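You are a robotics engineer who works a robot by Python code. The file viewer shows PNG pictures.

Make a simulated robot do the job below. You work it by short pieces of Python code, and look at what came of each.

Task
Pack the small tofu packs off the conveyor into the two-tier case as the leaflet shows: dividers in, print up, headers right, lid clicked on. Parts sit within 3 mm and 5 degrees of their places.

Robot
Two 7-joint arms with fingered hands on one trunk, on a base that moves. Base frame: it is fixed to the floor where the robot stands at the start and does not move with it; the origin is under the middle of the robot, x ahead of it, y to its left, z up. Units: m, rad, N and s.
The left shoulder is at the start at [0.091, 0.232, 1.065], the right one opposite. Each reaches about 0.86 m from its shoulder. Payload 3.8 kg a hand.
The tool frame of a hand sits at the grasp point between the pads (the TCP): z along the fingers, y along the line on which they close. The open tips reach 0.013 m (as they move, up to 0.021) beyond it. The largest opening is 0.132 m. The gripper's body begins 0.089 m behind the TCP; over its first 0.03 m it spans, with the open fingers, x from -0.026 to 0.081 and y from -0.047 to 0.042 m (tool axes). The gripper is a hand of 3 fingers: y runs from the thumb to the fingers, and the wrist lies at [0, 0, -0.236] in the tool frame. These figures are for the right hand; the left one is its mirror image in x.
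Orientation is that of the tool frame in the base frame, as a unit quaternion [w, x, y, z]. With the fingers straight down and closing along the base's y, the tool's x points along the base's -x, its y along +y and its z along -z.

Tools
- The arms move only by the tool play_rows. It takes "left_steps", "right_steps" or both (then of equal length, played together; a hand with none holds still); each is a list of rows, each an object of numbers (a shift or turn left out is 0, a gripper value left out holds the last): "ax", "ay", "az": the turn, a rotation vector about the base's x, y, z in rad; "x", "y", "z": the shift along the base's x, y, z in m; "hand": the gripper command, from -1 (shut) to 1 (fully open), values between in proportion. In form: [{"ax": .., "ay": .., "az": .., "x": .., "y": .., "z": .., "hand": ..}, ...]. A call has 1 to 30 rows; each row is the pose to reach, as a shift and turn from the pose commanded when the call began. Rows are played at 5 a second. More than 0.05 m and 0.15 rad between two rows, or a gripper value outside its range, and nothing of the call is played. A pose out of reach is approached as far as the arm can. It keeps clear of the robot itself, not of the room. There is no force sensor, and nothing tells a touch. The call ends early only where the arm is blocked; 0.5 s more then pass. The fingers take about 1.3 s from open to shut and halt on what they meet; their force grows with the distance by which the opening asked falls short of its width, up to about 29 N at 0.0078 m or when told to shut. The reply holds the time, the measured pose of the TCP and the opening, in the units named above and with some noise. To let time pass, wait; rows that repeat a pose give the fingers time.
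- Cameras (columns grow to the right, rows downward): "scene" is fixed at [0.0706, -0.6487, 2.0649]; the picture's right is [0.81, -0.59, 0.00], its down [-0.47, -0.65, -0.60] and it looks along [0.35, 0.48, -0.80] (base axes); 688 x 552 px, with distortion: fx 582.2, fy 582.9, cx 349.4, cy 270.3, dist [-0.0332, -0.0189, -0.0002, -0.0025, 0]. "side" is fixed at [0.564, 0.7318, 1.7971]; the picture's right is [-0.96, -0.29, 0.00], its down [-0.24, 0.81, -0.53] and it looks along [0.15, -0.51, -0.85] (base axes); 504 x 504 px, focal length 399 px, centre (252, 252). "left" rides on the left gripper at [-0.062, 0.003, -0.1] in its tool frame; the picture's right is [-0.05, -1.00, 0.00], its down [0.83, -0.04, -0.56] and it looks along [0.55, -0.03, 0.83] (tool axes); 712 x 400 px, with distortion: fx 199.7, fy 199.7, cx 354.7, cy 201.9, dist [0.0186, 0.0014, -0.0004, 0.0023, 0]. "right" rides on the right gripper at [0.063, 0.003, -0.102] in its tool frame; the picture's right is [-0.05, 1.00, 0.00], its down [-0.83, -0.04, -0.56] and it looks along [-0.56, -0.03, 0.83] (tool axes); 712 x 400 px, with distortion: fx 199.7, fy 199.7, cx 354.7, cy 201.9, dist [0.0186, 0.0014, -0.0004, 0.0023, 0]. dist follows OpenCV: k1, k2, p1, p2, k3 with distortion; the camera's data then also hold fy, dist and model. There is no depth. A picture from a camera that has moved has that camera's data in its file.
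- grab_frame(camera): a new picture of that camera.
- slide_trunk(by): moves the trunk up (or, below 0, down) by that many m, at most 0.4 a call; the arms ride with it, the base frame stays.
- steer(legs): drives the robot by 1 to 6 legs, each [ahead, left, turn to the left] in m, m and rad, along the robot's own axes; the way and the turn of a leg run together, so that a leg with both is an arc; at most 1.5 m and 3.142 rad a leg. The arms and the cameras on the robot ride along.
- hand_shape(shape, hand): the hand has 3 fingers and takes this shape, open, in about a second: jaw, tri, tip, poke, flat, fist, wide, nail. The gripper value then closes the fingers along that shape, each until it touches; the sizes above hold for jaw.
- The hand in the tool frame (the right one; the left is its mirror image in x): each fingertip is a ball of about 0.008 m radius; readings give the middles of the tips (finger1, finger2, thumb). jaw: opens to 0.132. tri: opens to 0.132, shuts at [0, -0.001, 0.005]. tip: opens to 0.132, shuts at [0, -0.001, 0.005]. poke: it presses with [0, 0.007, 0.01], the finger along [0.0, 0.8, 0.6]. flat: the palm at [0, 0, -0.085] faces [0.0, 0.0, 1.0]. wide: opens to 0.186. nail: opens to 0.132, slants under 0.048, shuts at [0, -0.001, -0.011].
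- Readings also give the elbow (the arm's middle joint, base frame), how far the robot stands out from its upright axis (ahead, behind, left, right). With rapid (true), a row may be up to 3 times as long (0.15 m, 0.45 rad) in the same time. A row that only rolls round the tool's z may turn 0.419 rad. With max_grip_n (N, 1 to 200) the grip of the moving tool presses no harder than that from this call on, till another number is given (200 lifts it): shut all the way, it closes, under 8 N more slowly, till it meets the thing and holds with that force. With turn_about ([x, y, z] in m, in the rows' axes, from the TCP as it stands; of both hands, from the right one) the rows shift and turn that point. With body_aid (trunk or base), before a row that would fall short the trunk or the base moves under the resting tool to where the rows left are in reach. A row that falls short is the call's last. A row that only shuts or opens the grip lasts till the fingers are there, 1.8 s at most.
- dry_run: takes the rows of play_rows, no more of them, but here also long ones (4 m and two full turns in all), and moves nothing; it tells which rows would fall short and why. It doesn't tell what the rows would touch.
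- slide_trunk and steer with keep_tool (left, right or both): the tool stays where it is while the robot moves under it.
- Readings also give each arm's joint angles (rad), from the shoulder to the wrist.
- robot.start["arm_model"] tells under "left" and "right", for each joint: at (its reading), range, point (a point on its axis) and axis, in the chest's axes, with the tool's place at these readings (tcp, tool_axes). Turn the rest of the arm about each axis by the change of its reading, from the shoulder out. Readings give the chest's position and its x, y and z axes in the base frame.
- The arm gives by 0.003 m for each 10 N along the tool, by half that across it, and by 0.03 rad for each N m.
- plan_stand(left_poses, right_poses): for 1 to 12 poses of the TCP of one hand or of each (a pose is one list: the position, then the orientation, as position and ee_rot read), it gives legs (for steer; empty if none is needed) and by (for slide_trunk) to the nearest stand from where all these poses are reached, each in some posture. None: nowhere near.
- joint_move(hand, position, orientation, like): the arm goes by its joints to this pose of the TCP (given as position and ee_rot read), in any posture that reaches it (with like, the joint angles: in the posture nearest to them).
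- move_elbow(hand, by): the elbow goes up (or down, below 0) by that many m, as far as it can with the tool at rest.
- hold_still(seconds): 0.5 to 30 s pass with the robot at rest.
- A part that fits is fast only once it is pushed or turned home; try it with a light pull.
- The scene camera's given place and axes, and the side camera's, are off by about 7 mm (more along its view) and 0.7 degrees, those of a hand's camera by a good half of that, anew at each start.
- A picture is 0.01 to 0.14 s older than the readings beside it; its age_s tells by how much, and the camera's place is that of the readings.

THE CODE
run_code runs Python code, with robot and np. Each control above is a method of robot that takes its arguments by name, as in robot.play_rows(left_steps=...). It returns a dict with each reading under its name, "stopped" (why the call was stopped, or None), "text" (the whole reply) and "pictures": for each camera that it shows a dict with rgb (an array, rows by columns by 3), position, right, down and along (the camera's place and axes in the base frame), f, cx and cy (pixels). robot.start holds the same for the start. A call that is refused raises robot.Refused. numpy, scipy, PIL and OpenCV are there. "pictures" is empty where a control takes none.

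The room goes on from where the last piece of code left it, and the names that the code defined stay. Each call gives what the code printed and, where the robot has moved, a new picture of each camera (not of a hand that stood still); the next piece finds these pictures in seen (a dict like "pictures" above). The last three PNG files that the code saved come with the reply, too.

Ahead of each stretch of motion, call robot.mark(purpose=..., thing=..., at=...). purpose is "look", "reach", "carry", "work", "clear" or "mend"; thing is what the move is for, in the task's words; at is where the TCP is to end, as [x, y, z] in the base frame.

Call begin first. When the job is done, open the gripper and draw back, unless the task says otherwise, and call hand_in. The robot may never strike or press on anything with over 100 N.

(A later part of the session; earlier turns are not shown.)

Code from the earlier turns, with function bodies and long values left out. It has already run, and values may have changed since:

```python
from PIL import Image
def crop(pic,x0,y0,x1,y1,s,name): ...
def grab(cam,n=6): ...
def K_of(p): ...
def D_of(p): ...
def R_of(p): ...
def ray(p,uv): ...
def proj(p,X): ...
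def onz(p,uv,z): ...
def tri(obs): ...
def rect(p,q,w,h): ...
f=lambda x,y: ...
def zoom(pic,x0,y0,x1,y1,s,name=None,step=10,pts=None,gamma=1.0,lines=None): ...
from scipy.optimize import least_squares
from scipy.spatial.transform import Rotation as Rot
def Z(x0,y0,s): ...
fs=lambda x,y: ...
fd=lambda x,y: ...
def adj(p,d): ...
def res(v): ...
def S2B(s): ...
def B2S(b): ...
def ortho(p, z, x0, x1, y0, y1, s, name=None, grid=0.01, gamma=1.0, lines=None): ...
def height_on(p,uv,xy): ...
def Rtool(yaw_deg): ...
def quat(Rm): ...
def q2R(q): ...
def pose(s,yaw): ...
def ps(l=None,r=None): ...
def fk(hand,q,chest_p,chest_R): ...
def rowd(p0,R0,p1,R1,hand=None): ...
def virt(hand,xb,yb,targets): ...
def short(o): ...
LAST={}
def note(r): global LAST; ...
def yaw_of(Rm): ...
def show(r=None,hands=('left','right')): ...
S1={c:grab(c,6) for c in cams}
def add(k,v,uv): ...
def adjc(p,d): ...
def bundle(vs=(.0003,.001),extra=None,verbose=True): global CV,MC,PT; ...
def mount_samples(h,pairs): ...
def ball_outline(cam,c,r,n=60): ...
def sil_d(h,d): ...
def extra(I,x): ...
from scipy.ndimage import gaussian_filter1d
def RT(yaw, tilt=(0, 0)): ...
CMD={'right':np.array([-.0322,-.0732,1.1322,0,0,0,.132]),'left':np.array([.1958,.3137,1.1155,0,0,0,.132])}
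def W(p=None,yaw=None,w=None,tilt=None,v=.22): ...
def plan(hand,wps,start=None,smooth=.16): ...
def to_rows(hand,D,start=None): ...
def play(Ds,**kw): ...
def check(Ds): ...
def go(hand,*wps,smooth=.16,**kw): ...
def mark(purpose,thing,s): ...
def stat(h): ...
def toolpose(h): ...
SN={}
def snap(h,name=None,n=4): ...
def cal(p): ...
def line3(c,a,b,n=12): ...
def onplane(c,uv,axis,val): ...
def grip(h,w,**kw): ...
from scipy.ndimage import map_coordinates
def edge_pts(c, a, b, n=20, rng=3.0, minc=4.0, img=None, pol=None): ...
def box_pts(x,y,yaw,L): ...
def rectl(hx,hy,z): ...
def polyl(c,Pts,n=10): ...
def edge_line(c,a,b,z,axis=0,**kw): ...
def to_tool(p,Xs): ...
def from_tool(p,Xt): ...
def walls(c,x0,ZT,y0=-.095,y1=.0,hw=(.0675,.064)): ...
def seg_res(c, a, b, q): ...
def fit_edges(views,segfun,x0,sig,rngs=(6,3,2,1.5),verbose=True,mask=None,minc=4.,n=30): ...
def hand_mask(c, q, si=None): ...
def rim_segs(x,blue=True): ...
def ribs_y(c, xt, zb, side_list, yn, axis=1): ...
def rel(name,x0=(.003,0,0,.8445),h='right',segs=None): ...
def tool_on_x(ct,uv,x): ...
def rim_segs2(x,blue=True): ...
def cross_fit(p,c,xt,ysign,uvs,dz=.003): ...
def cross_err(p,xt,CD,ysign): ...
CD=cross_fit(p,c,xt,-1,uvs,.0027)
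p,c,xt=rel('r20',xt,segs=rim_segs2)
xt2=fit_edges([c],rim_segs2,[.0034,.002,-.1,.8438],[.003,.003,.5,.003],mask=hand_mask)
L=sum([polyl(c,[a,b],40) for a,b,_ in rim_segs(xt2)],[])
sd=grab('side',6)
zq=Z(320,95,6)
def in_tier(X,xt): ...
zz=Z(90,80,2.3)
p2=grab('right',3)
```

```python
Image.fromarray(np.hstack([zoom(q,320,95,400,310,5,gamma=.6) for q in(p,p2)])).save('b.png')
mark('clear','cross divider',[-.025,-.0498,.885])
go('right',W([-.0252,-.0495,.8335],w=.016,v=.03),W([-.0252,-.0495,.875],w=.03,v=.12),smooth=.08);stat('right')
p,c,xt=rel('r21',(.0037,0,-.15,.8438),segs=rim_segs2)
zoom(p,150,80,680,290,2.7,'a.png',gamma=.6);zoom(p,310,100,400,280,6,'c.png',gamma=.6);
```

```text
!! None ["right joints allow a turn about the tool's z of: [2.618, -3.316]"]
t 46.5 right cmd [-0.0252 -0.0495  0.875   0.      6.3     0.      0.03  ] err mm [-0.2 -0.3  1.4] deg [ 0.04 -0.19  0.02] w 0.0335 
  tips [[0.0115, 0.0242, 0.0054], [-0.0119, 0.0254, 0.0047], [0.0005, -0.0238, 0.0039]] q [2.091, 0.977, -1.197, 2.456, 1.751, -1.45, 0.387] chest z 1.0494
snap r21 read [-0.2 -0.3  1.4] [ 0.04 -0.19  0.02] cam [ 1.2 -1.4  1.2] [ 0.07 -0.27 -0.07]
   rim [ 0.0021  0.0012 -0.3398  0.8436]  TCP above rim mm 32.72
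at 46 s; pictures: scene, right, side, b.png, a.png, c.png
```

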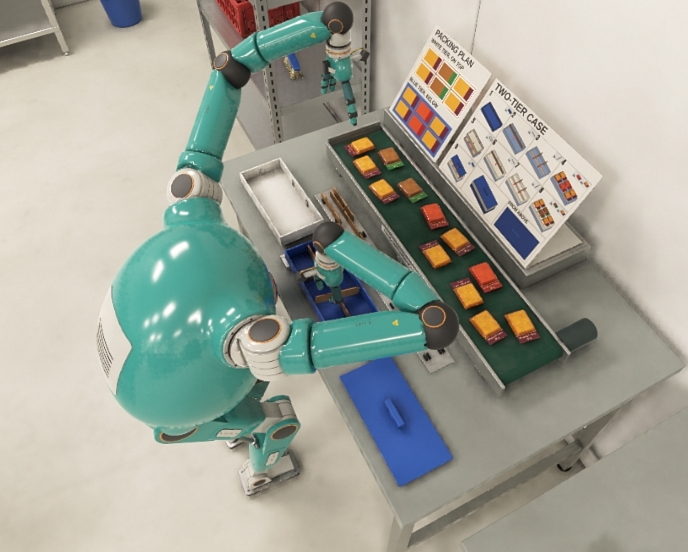

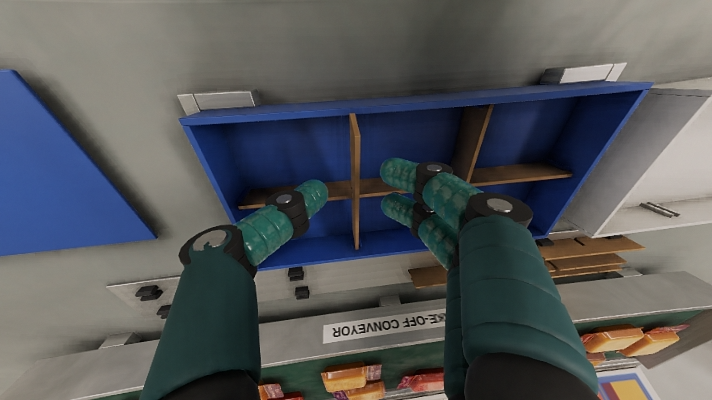

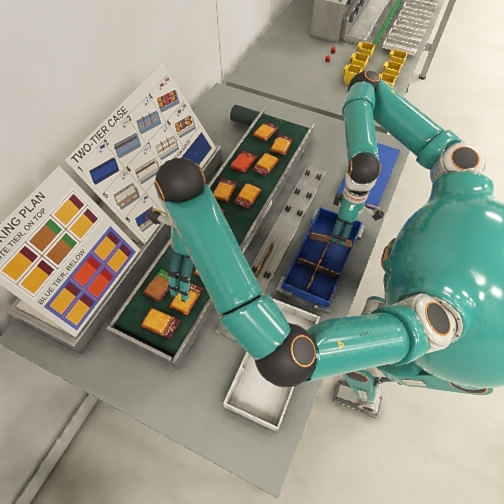

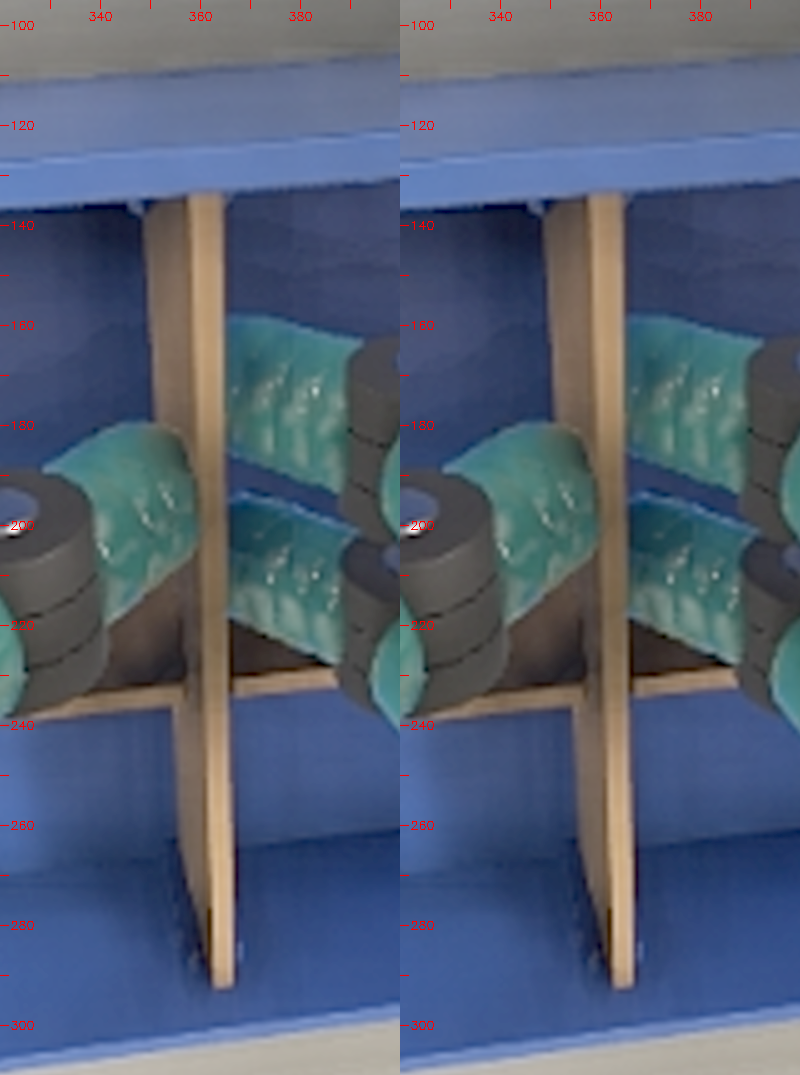

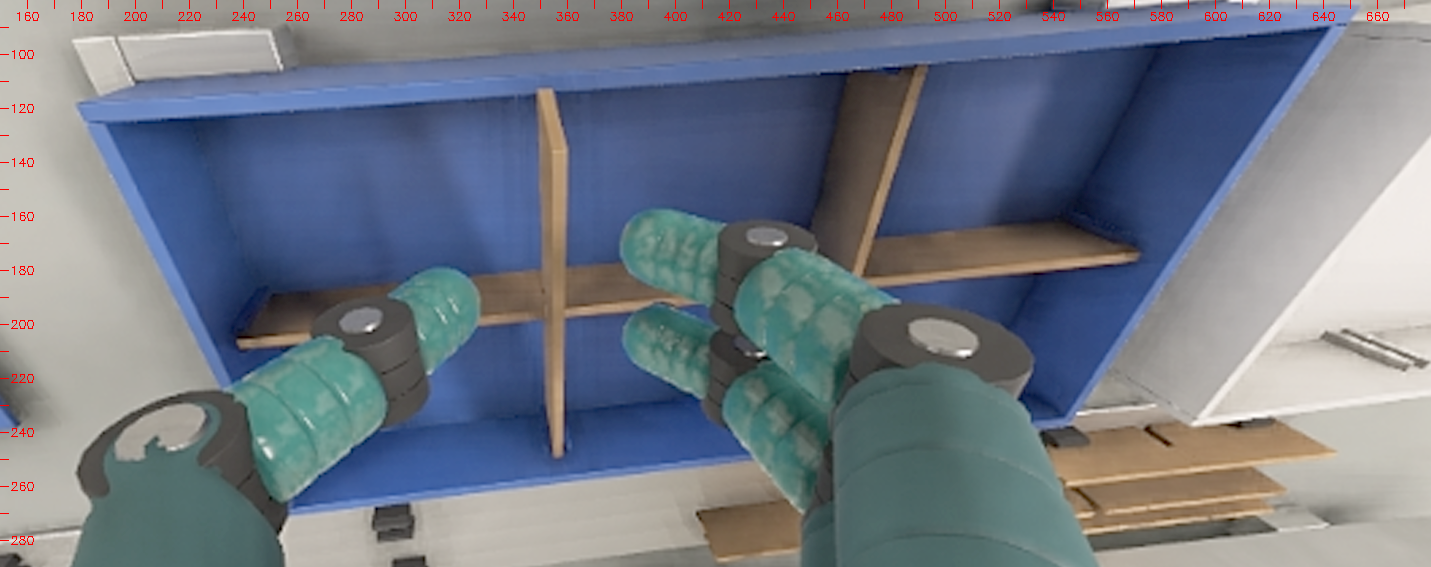

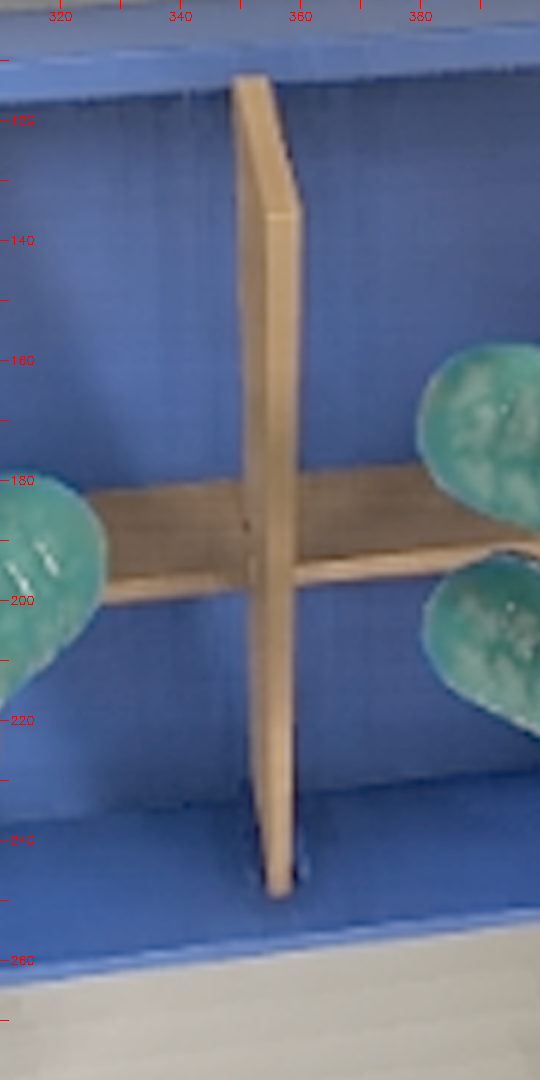

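```python
zq=Z(310,100,6)
uv3=np.array([zq(283,212),zq(250,75),zq(279,895)])
def cd_pts(v,Lc=.1257,Hc=.0255):
    Rm=Rot.from_euler('z',v[4],degrees=True).as_matrix()@Rot.from_euler('y',v[3],degrees=True).as_matrix()@Rot.from_euler('x',v[5],degrees=True).as_matrix()
    return v[:3]+np.array([[0,0,0],[0,0,-Hc],[Lc,0,0],[Lc,0,-Hc]])@Rm.T,Rm
s=least_squares(lambda v:(proj(c,S2B(cd_pts(v)[0][:3]))-uv3).ravel(),[-.055,-.047,.868,15,0,0],x_scale=[.001]*3+[1]*3)
print(s.x,s.fun);Xc,Rc=cd_pts(s.x);print(in_tier(Xc,xt))
print('tool',B2S(p['tool'][0]),CMD['right'])
sd=grab('side',6);sc=grab('scene',6)
cs=adjc(sd,MC['side']);cc=adjc(sc,MC['scene'])
Image.fromarray(np.hstack([zoom(sd,295,215,365,275,10,gamma=.7,lines=polyl(cs,Xc[[0,1,3,2,0]])),zoom(sc,300,270,370,330,10,gamma=.7,lines=polyl(cc,Xc[[0,1,3,2,0]]))])).save('a.png')
```

```text
[-0.0556 -0.0452  0.8689 15.918  -0.8067 -0.3304] [ 0. -0.  0.  0.  0. -0.]
[[-57.4125 -46.6774  25.3702]
 [-64.4071 -46.7674   0.8484]
 [ 63.4635 -47.6623  -9.1046]
 [ 56.4689 -47.7523 -33.6264]]
tool [-0.0247 -0.0504  0.8763] [-0.0252 -0.0495  0.875   0.      6.3     0.      0.03  ]
at 46 s; pictures: a.png
```

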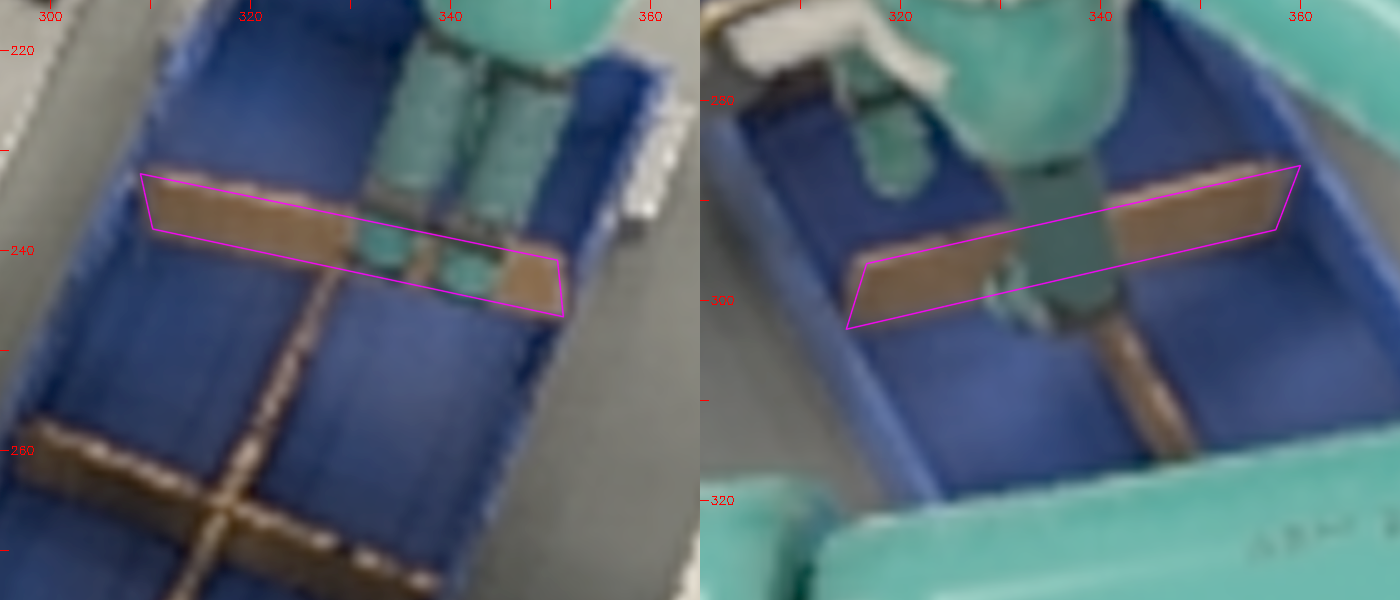

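```python
mark('mend','cross divider',[-.0218,-.045,.8528])
go('right',W([-.0218,-.0450,.8528],-.6,w=.013,tilt=(5.5,15.9),v=.05));stat('right')
p,c,xt=rel('r22',xt,segs=rim_segs2)
zoom(p,290,80,420,320,5,'a.png',gamma=.6);
```

```text
!! None ["right joints allow a turn about the tool's z of: [2.967, -3.142]"]
t 48.0 right cmd [-0.0218 -0.045   0.8528 -0.6     5.5    15.9     0.013 ] err mm [-1.2 -1.5 -1.7] deg [ 0.16 -0.15  0.06] w 0.0139 
  tips [[0.0117, 0.0132, 0.0034], [-0.0115, 0.013, 0.0041], [-0.0003, -0.0132, 0.0024]] q [1.962, 0.953, -1.22, 2.248, 1.908, -1.445, 0.157] chest z 1.0494
snap r22 read [-1.2 -1.5 -1.7] [ 0.16 -0.15  0.06] cam [ 2.7  0.9 -0.3] [ 0.27 -0.1   0.14]
   rim [ 0.0026  0.0013 -0.2872  0.8435]  TCP above rim mm 8.29
at 48 s; pictures: scene, right, side, a.png
```

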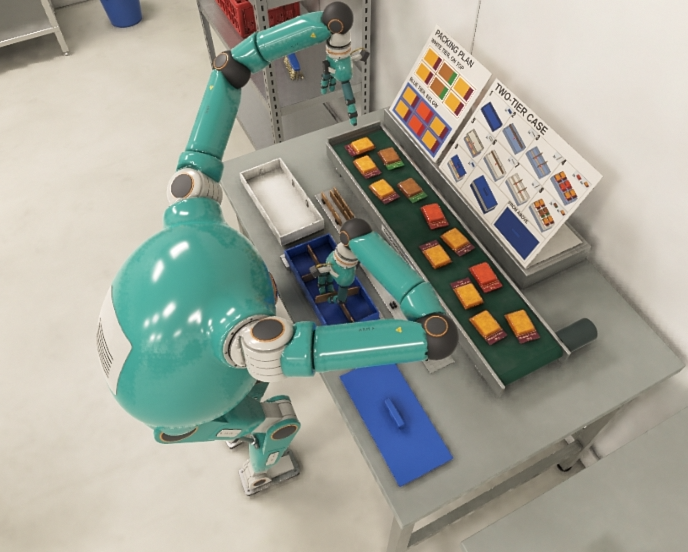

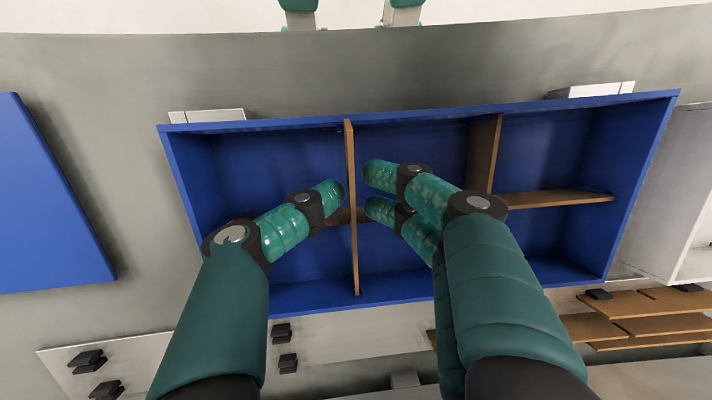

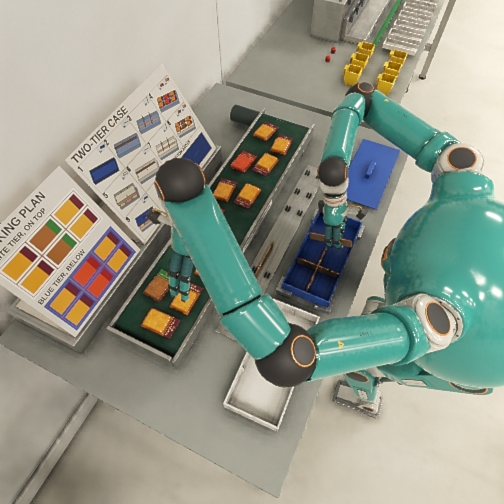

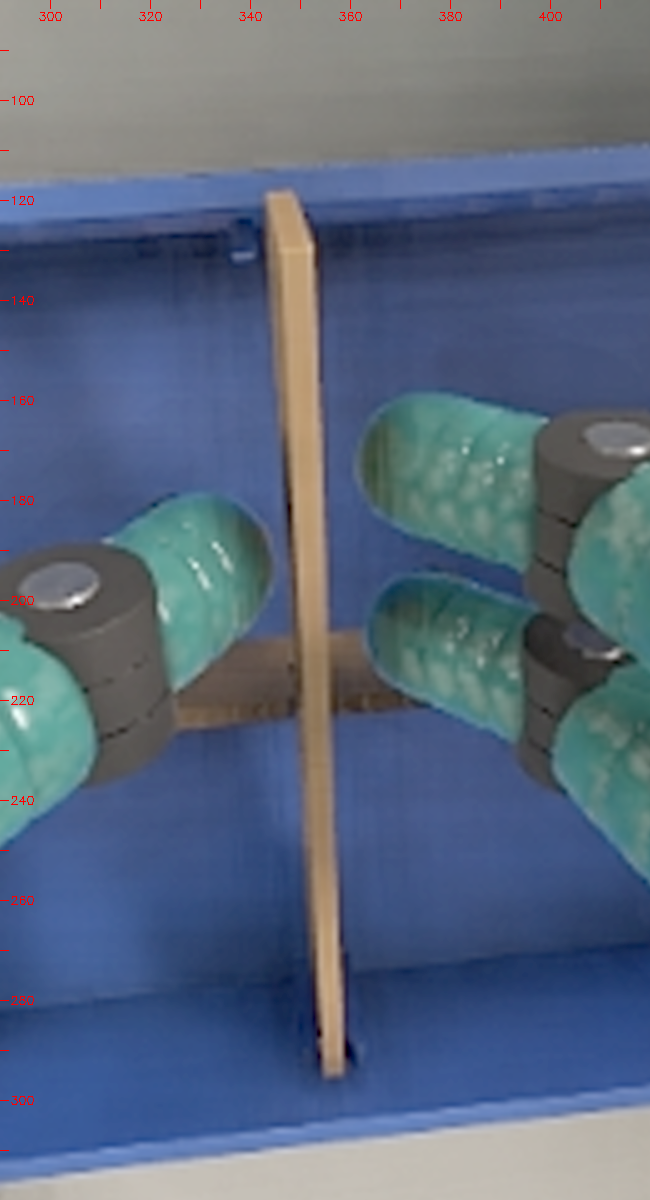

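```python
grip('right',0.0);stat('right')
go('right',W([-.0228,-.0452,.859],v=.03),W([-.0250,-.0462,.8695],-.2,tilt=(6.0,0),v=.03),smooth=.1);stat('right')
p,c,xt=rel('r23',xt,segs=rim_segs2)
zoom(p,290,80,420,320,5,'a.png',gamma=.6);
```

```text
!! None ["right joints allow a turn about the tool's z of: [2.967, -3.142]"]
t 49.1 right cmd [-0.0218 -0.045   0.8528 -0.6     5.5    15.9     0.    ] err mm [-1.  -1.7 -1.5] deg [ 0.14 -0.15 -0.05] w 0.0005 
  tips [[0.0122, 0.0073, 0.0044], [-0.0123, 0.0072, 0.0037], [-0.0001, -0.0065, 0.0032]] q [1.962, 0.955, -1.22, 2.248, 1.906, -1.445, 0.159] chest z 1.0494
!! None ["right joints allow a turn about the tool's z of: [2.618, -3.316]"]
t 50.6 right cmd [-0.025  -0.0462  0.8695 -0.2     6.      0.      0.    ] err mm [ 1.2  0.2 -0.1] deg [-0.   -0.23 -0.01] w 0.0006 
  tips [[0.0122, 0.0073, 0.0044], [-0.0123, 0.0072, 0.0037], [-0.0005, -0.0064, 0.0037]] q [2.084, 0.953, -1.222, 2.447, 1.721, -1.447, 0.4] chest z 1.05
snap r23 read [ 1.2  0.2 -0.1] [-0.   -0.23 -0.01] cam [ 2.  -0.2  1.9] [ 0.01 -0.33 -0.01]
   rim [ 0.0027  0.0013 -0.3653  0.8445]  TCP above rim mm 25.93
at 51 s; pictures: scene, right, side, a.png
```

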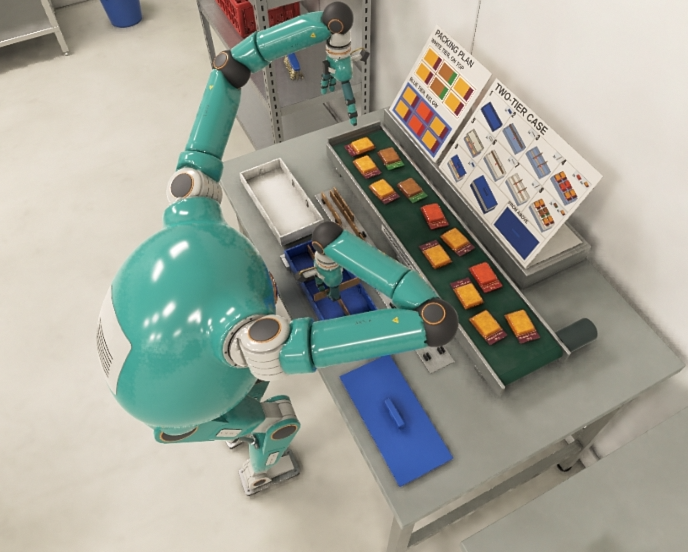

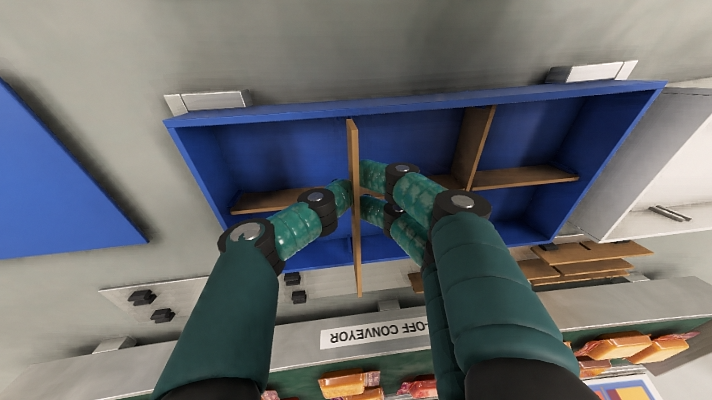

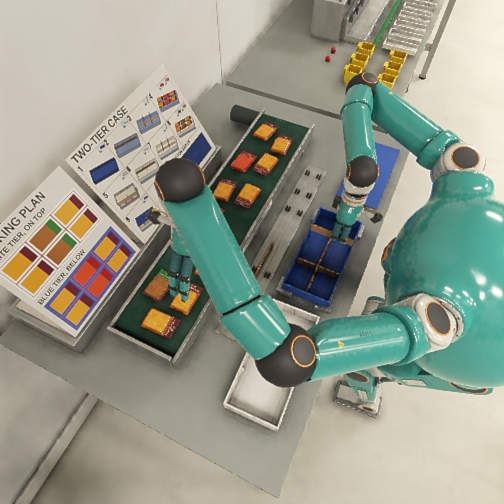

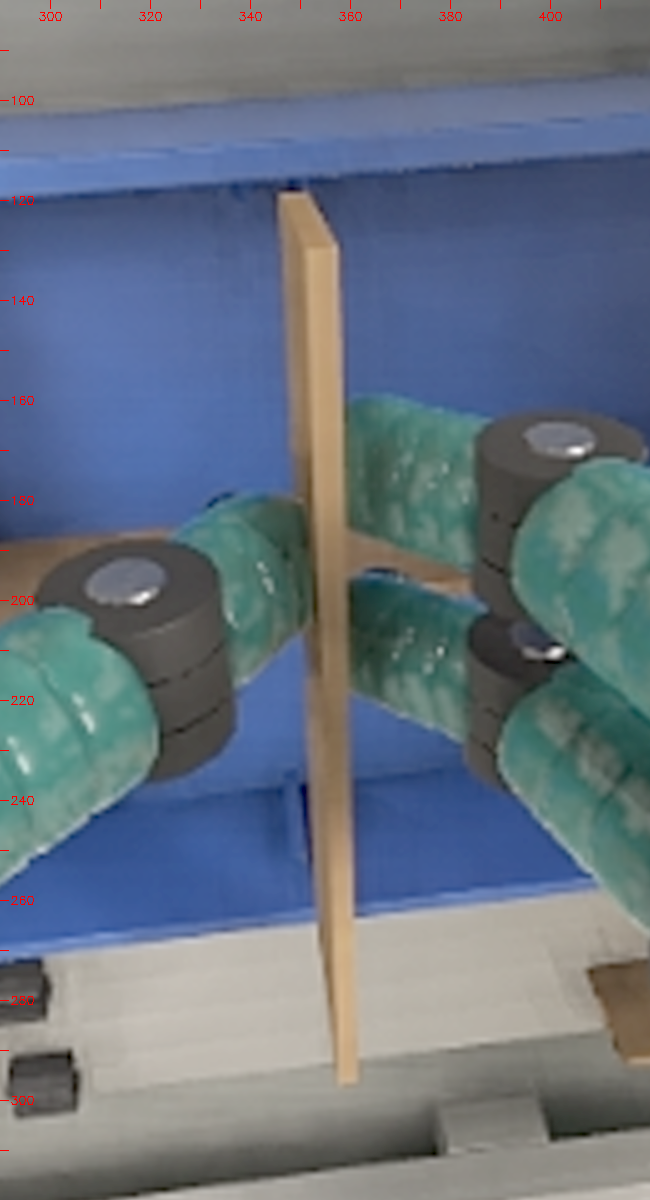

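```python
zq=Z(290,80,5)
uvs=[zq(322,246),zq(293,193),zq(348,1083)]
for dz in(.005,.006,.007,.008):
    CD=cross_fit(p,c,xt,-1,uvs,dz);cross_err(p,xt,CD,-1)
uv3=np.array(uvs)
s=least_squares(lambda v:(proj(c,S2B(cd_pts(v)[0][:3]))-uv3).ravel(),[-.06,-.047,.876,0,0,0],x_scale=[.001]*3+[1]*3)
print(s.x);print(in_tier(cd_pts(s.x)[0],xt))
```

```text
offsets mm (near top, near bottom, far top): [[-0.08, 2.45, 30.93], [0.21, 1.85, 5.43], [6.28, 0.32, 30.93]]
   offsets mm (near top, near bottom, far top): [[-0.33, 2.36, 31.93], [0.02, 1.78, 6.43], [4.62, 0.25, 31.93]]
   offsets mm (near top, near bottom, far top): [[-0.57, 2.27, 32.93], [-0.17, 1.71, 7.43], [2.96, 0.18, 32.93]]
   offsets mm (near top, near bottom, far top): [[-0.81, 2.17, 33.93], [-0.37, 1.64, 8.43], [1.3, 0.11, 33.93]]
[-0.061  -0.0436  0.8775 -0.919  -1.3808 -1.2257]
[[-63.391  -45.2421  33.0116]
 [-62.9918 -45.7947   7.5207]
 [ 62.2731 -47.4696  35.0276]
 [ 62.6723 -48.0222   9.5368]]
at 51 s; pictures: none, as the robot has not moved
```

```python
CD=to_tool(p,cd_pts(s.x)[0][:3])
go('right',W([-.0247,-.0477,.8645],.8,tilt=(7.0,.9),v=.015),W([-.0247,-.0477,.8565],v=.02),smooth=.08)
p,c,xt=rel('r24',xt,segs=rim_segs2);X=cross_err(p,xt,CD,-1)
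Image.fromarray(np.hstack([zoom(SN[k],320,95,390,310,6,gamma=.6) for k in('r23','r24')])).save('a.png')
```

```text
!! None ["right joints allow a turn about the tool's z of: [2.618, -3.316]"]
snap r24 read [1.9 0.6 0.2] [-0.04 -0.17 -0.32] cam [3.8 0.7 0.8] [-0.16 -0.25 -0.19]
   rim [ 0.0027  0.0017 -0.3577  0.8438]  TCP above rim mm 13.23
   offsets mm (near top, near bottom, far top): [[1.0, 0.35, 20.91], [1.02, 0.2, -4.59], [1.1, -0.17, 21.02]]
at 52 s; pictures: scene, right, side, a.png
```

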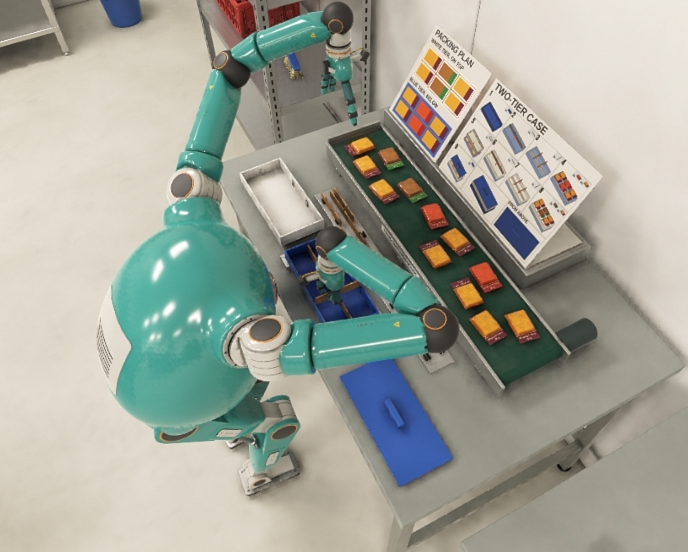

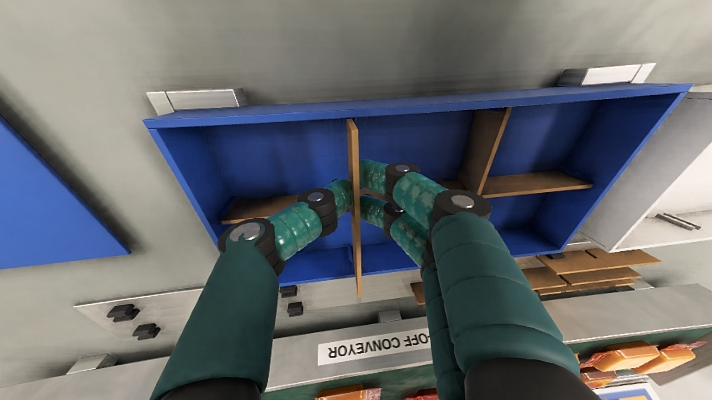

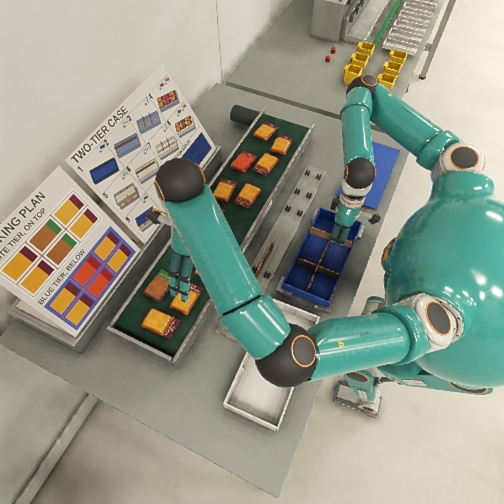

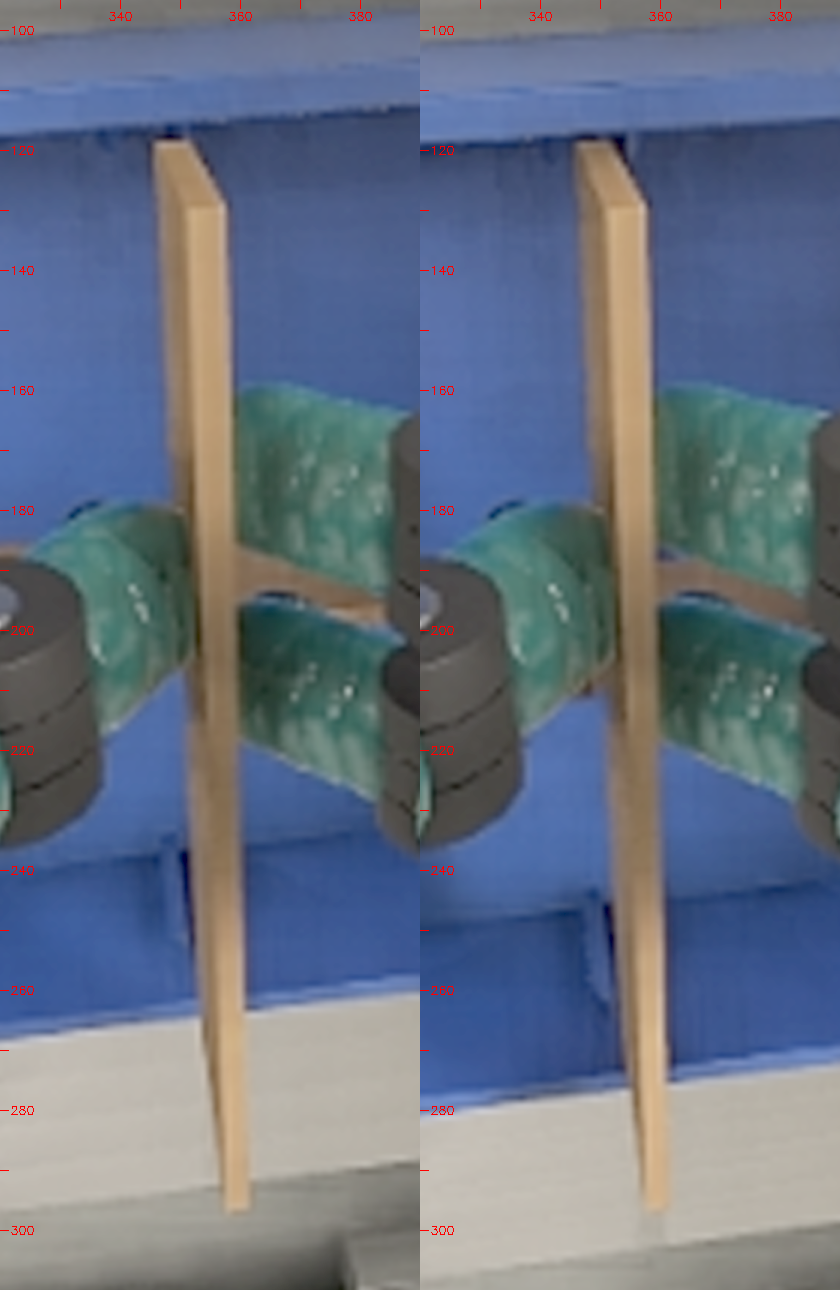

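```python
go('right',W([-.0254,-.0478,.853],v=.02),W([-.0255,-.0478,.8265],v=.025),smooth=.08)
p,c,xt=rel('r25',xt,segs=rim_segs2);X=cross_err(p,xt,CD,-1)
Image.fromarray(np.hstack([zoom(SN[k],320,95,390,310,6,gamma=.6) for k in('r24','r25')])).save('a.png')
```

```text
!! None ["right joints allow a turn about the tool's z of: [2.618, -3.316]"]
snap r25 read [ 2.  -0.4  0.3] [-0.03 -0.29 -0.21] cam [ 2.7 -0.2  0.8] [-0.14 -0.3  -0.19]
   rim [ 0.0026  0.0006 -0.2848  0.8433]  TCP above rim mm -16.22
   offsets mm (near top, near bottom, far top): [[-0.18, 0.47, -8.6], [-0.12, 0.33, -34.1], [-0.08, -0.09, -8.29]]
at 54 s; pictures: scene, right, side, a.png
```

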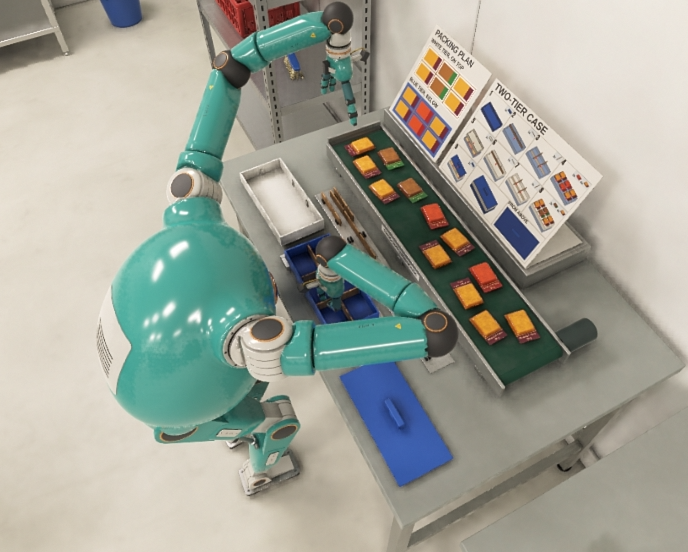

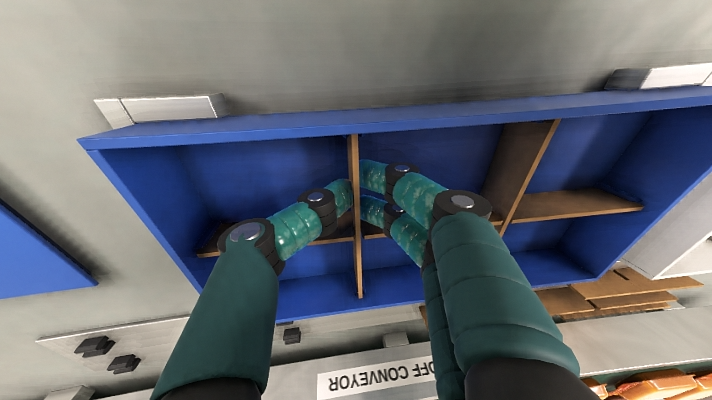

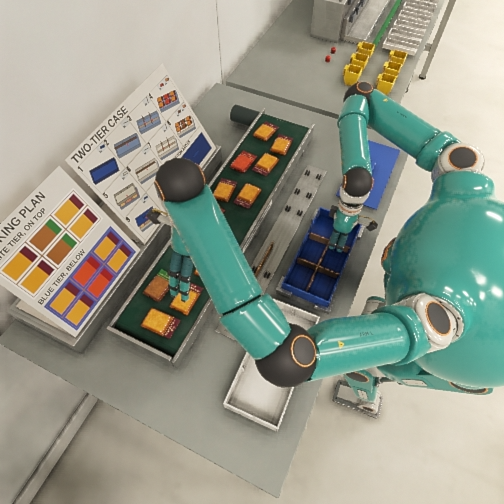

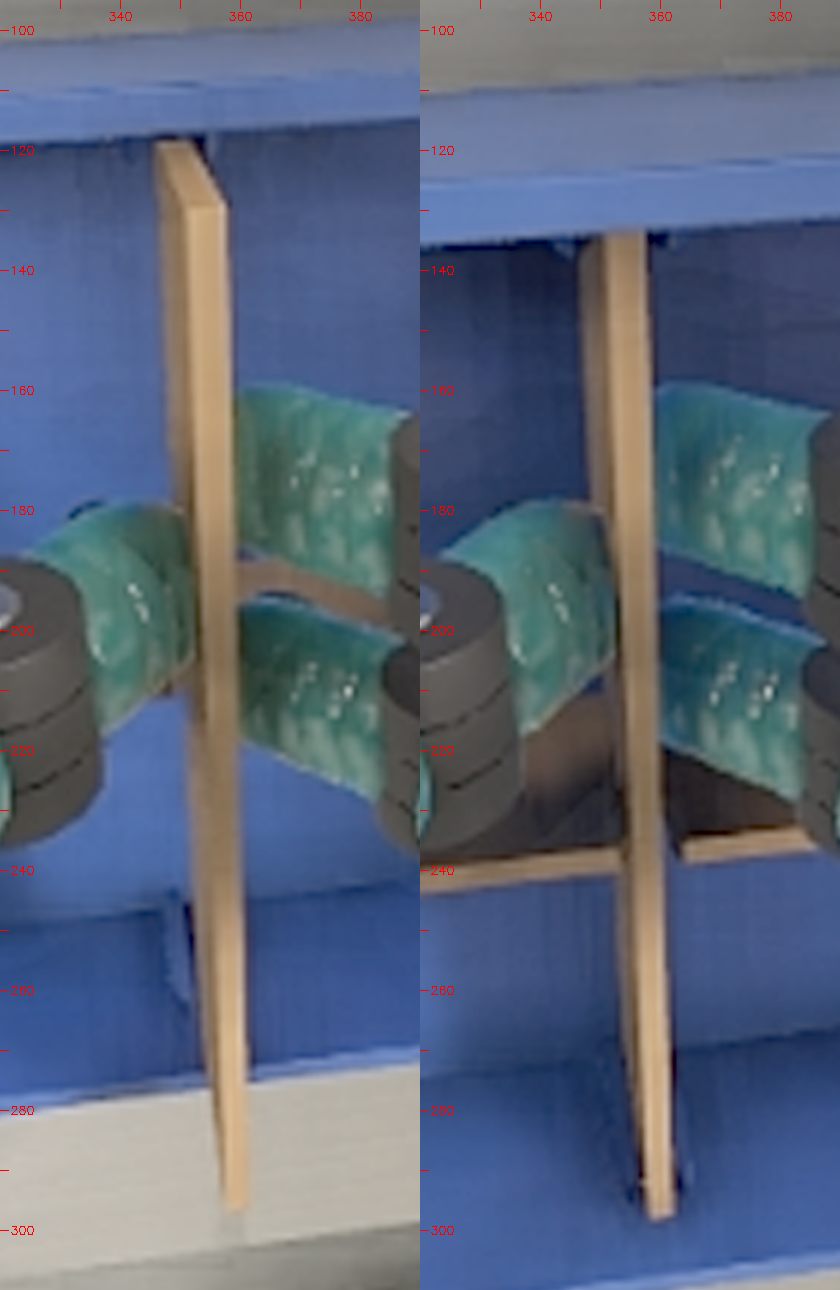

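```python
mark('clear','cross divider',[-.0255,-.0478,.88])
grip('right',.016);stat('right')
from scipy.spatial import ConvexHull
SH=dict(L=.082,W=.052,body=.0585,h=.009,b=.0045,zm=.871,hb=.009)
def pack_hulls(v,sh):
    # v: x,y,yaw(deg),z of the seam[,roll,pitch]; pack frame: header toward -y; origin in the middle of the whole outline
    L,Wd,bd,h,b,hb=sh['L'],sh['W'],sh['body'],sh['h'],sh['b'],sh['hb'];y1=L/2;y0=y1-bd;r=.003
    def rr(hx,ya,yb,z): return [[sx*(hx-r+r*np.cos(a)),(yb-r+r*np.sin(a)) if sy>0 else (ya+r-r*np.sin(a)),z] for sx in(-1,1) for sy in(-1,1) for a in(0,np.pi/4,np.pi/2)]
    body=np.array(rr(Wd/2-b,y0+b*.6,y1-b,h)+rr(Wd/2-b,y0+b*.6,y1-b,-hb)+[[sx*Wd/2,y,0] for sx in(-1,1) for y in(y0,y1)])
    head=np.array([[sx*Wd/2,y,0] for sx in(-1,1) for y in(-L/2,y0+.004)])
    Rm=Rot.from_euler('z',v[2],degrees=True).as_matrix()
    if len(v)>4:Rm=Rm@Rot.from_euler('xy',[v[5],v[4]],degrees=True).as_matrix()
    t=np.array([v[0],v[1],v[3]]);return body@Rm.T+t,head@Rm.T+t
def normc(c,Xs):
    q=(S2B(Xs)-c['position'])@R_of(c).T;return q[:,:2]/np.maximum(q[:,2:],1e-3)
def inside(eq,n,tol=0): return ((n@eq[:,:2].T+eq[:,2])<tol).all(1)
def pack_contour(c,v,sh,step=2.5):
    H=pack_hulls(v,sh);Nn=[normc(c,X) for X in H];Hu=[ConvexHull(n) for n in Nn];out=[]
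    for k in(0,1):
        vs=Hu[k].vertices
        for i,j in zip(vs,np.roll(vs,-1)):
            ln=np.linalg.norm(np.diff(proj(c,S2B(H[k][[i,j]])),axis=0));m=min(int(ln/step),25)
            if m<2:continue
            t=(np.arange(m)+.5)/m;X=H[k][i]*(1-t[:,None])+H[k][j]*t[:,None]
            ok=~inside(Hu[1-k].equations,normc(c,X),-1e-5)
            if ok.any():out.append((k,i,j,t[ok]))
    return out
def chroma(c):
    if 'chr' not in c:
        im=c['rgb'].astype(np.float32);a=(im[...,0]-np.maximum(im[...,1],im[...,2]*.9))/(im[...,0]+im[...,1]+30)
        g=(im[...,1]-im[...,2])/(im[...,1]+im[...,2]+30)
        c['chr']=np.dstack([np.clip(a,-.15,.12)*400,np.clip(g,0.05,.3)*200,im.mean(2)*.3])
    return c['chr']
def pack_obs(c,v,sh,rng,green=False,mask=None,step=2.5):
    H=pack_hulls(v,sh);im=chroma(c);O=[];s=np.arange(-rng-1.5,rng+1.51,.1);m=np.abs(s)<=rng
    for k,i,j,t in pack_contour(c,v,sh,step):
        X=H[k][i]*(1-t[:,None])+H[k][j]*t[:,None];dv=(H[k][j]-H[k][i])*1e-3
        uv=proj(c,S2B(X));tv=proj(c,S2B(X+dv))-uv;tv/=np.linalg.norm(tv,axis=1,keepdims=True);nv=np.c_[-tv[:,1],tv[:,0]]
        xy=uv[:,None]+s[None,:,None]*nv[:,None]
        ch=[1,2] if(green and k==1) else [0]
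        pr=sum(map_coordinates(im[...,a],[xy[...,1],xy[...,0]],order=1,mode='nearest') for a in ch)
        g=np.where(m,gaussian_filter1d(pr,6,axis=1,order=1)*10,-1e9);ii=g.argmax(1);gm=g.max(1)
        ok=(gm>6)&(np.abs(s[ii])<rng-.15)&(uv[:,0]>2)&(uv[:,1]>2)&(uv[:,0]<im.shape[1]-3)&(uv[:,1]<im.shape[0]-3)
        q=(uv+s[ii][:,None]*nv)[ok]
        if len(q) and mask is not None:q=q[mask(c,np.clip(q,0,[im.shape[1]-1,im.shape[0]-1]))]
        if len(q):O.append((k,i,j,ray(c,q),q))
    return O
def pack_res(c,v,sh,O):
    H=[S2B(X)-c['position'] for X in pack_hulls(v,sh)];r=[np.zeros(0)]
    for k,i,j,d,q in O:
        n=np.cross(H[k][i],H[k][j]);r.append(d@n/np.linalg.norm(n)*c['f'])
    return np.concatenate(r)
def pack_lines(c,v,sh):
    H=pack_hulls(v,sh);return [proj(c,S2B(H[k][i]*(1-t[:,None])+H[k][j]*t[:,None])) for k,i,j,t in pack_contour(c,v,sh,1.5)]
PK={'Y1':[.269,-.313,2],'Y2':[.342,-.349,-8],'Y3':[.279,-.206,175],'R1':[.348,-.189,-4],'Y4':[.275,-.067,179],'Y5':[.348,-.059,6],'R2':[.342,.046,-10],'B1':[.340,.158,3],'Y6':[.265,.191,5],'B2':[.349,.301,-3],'Y7':[.269,.302,0],'Y8':[.291,.389,-90]}
PK={k:np.array(v+[.871]) for k,v in PK.items()}
PV=[CV['scene'],CV['side'],CV['l1'],CV['r1'],cal(SN['r17']),cal(SN['r2'])]
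def draw_packs(c,box,s,name=None,gamma=.8,which=None):
    L=[]
    for k in which or PK:
        if ((S2B(np.r_[PK[k][:2],PK[k][3]])-c['position'])@c['along'])>.04:L+=pack_lines(c,PK[k],SH)
    return zoom(c,*box,s,name,lines=L,gamma=gamma)
draw_packs(PV[0],(330,125,560,355),5,'a.png');draw_packs(PV[4],(495,55,712,345),4,'b.png',which=['Y1','Y2','Y3','R1']);
```

```text
!! None ["right joints allow a turn about the tool's z of: [2.618, -3.316]"]
t 55.0 right cmd [-0.0255 -0.0478  0.8265  0.8     7.      0.9     0.016 ] err mm [ 2.2 -0.1  0.9] deg [-0.03 -0.29 -0.21] w 0.0178 
  tips [[0.012, 0.0165, 0.0052], [-0.0117, 0.0155, 0.0047], [-0.0001, -0.017, 0.003]] q [1.977, 0.944, -1.293, 2.461, 1.573, -1.405, 0.379] chest z 1.05
at 55 s; pictures: scene, right, side, a.png, b.png
```

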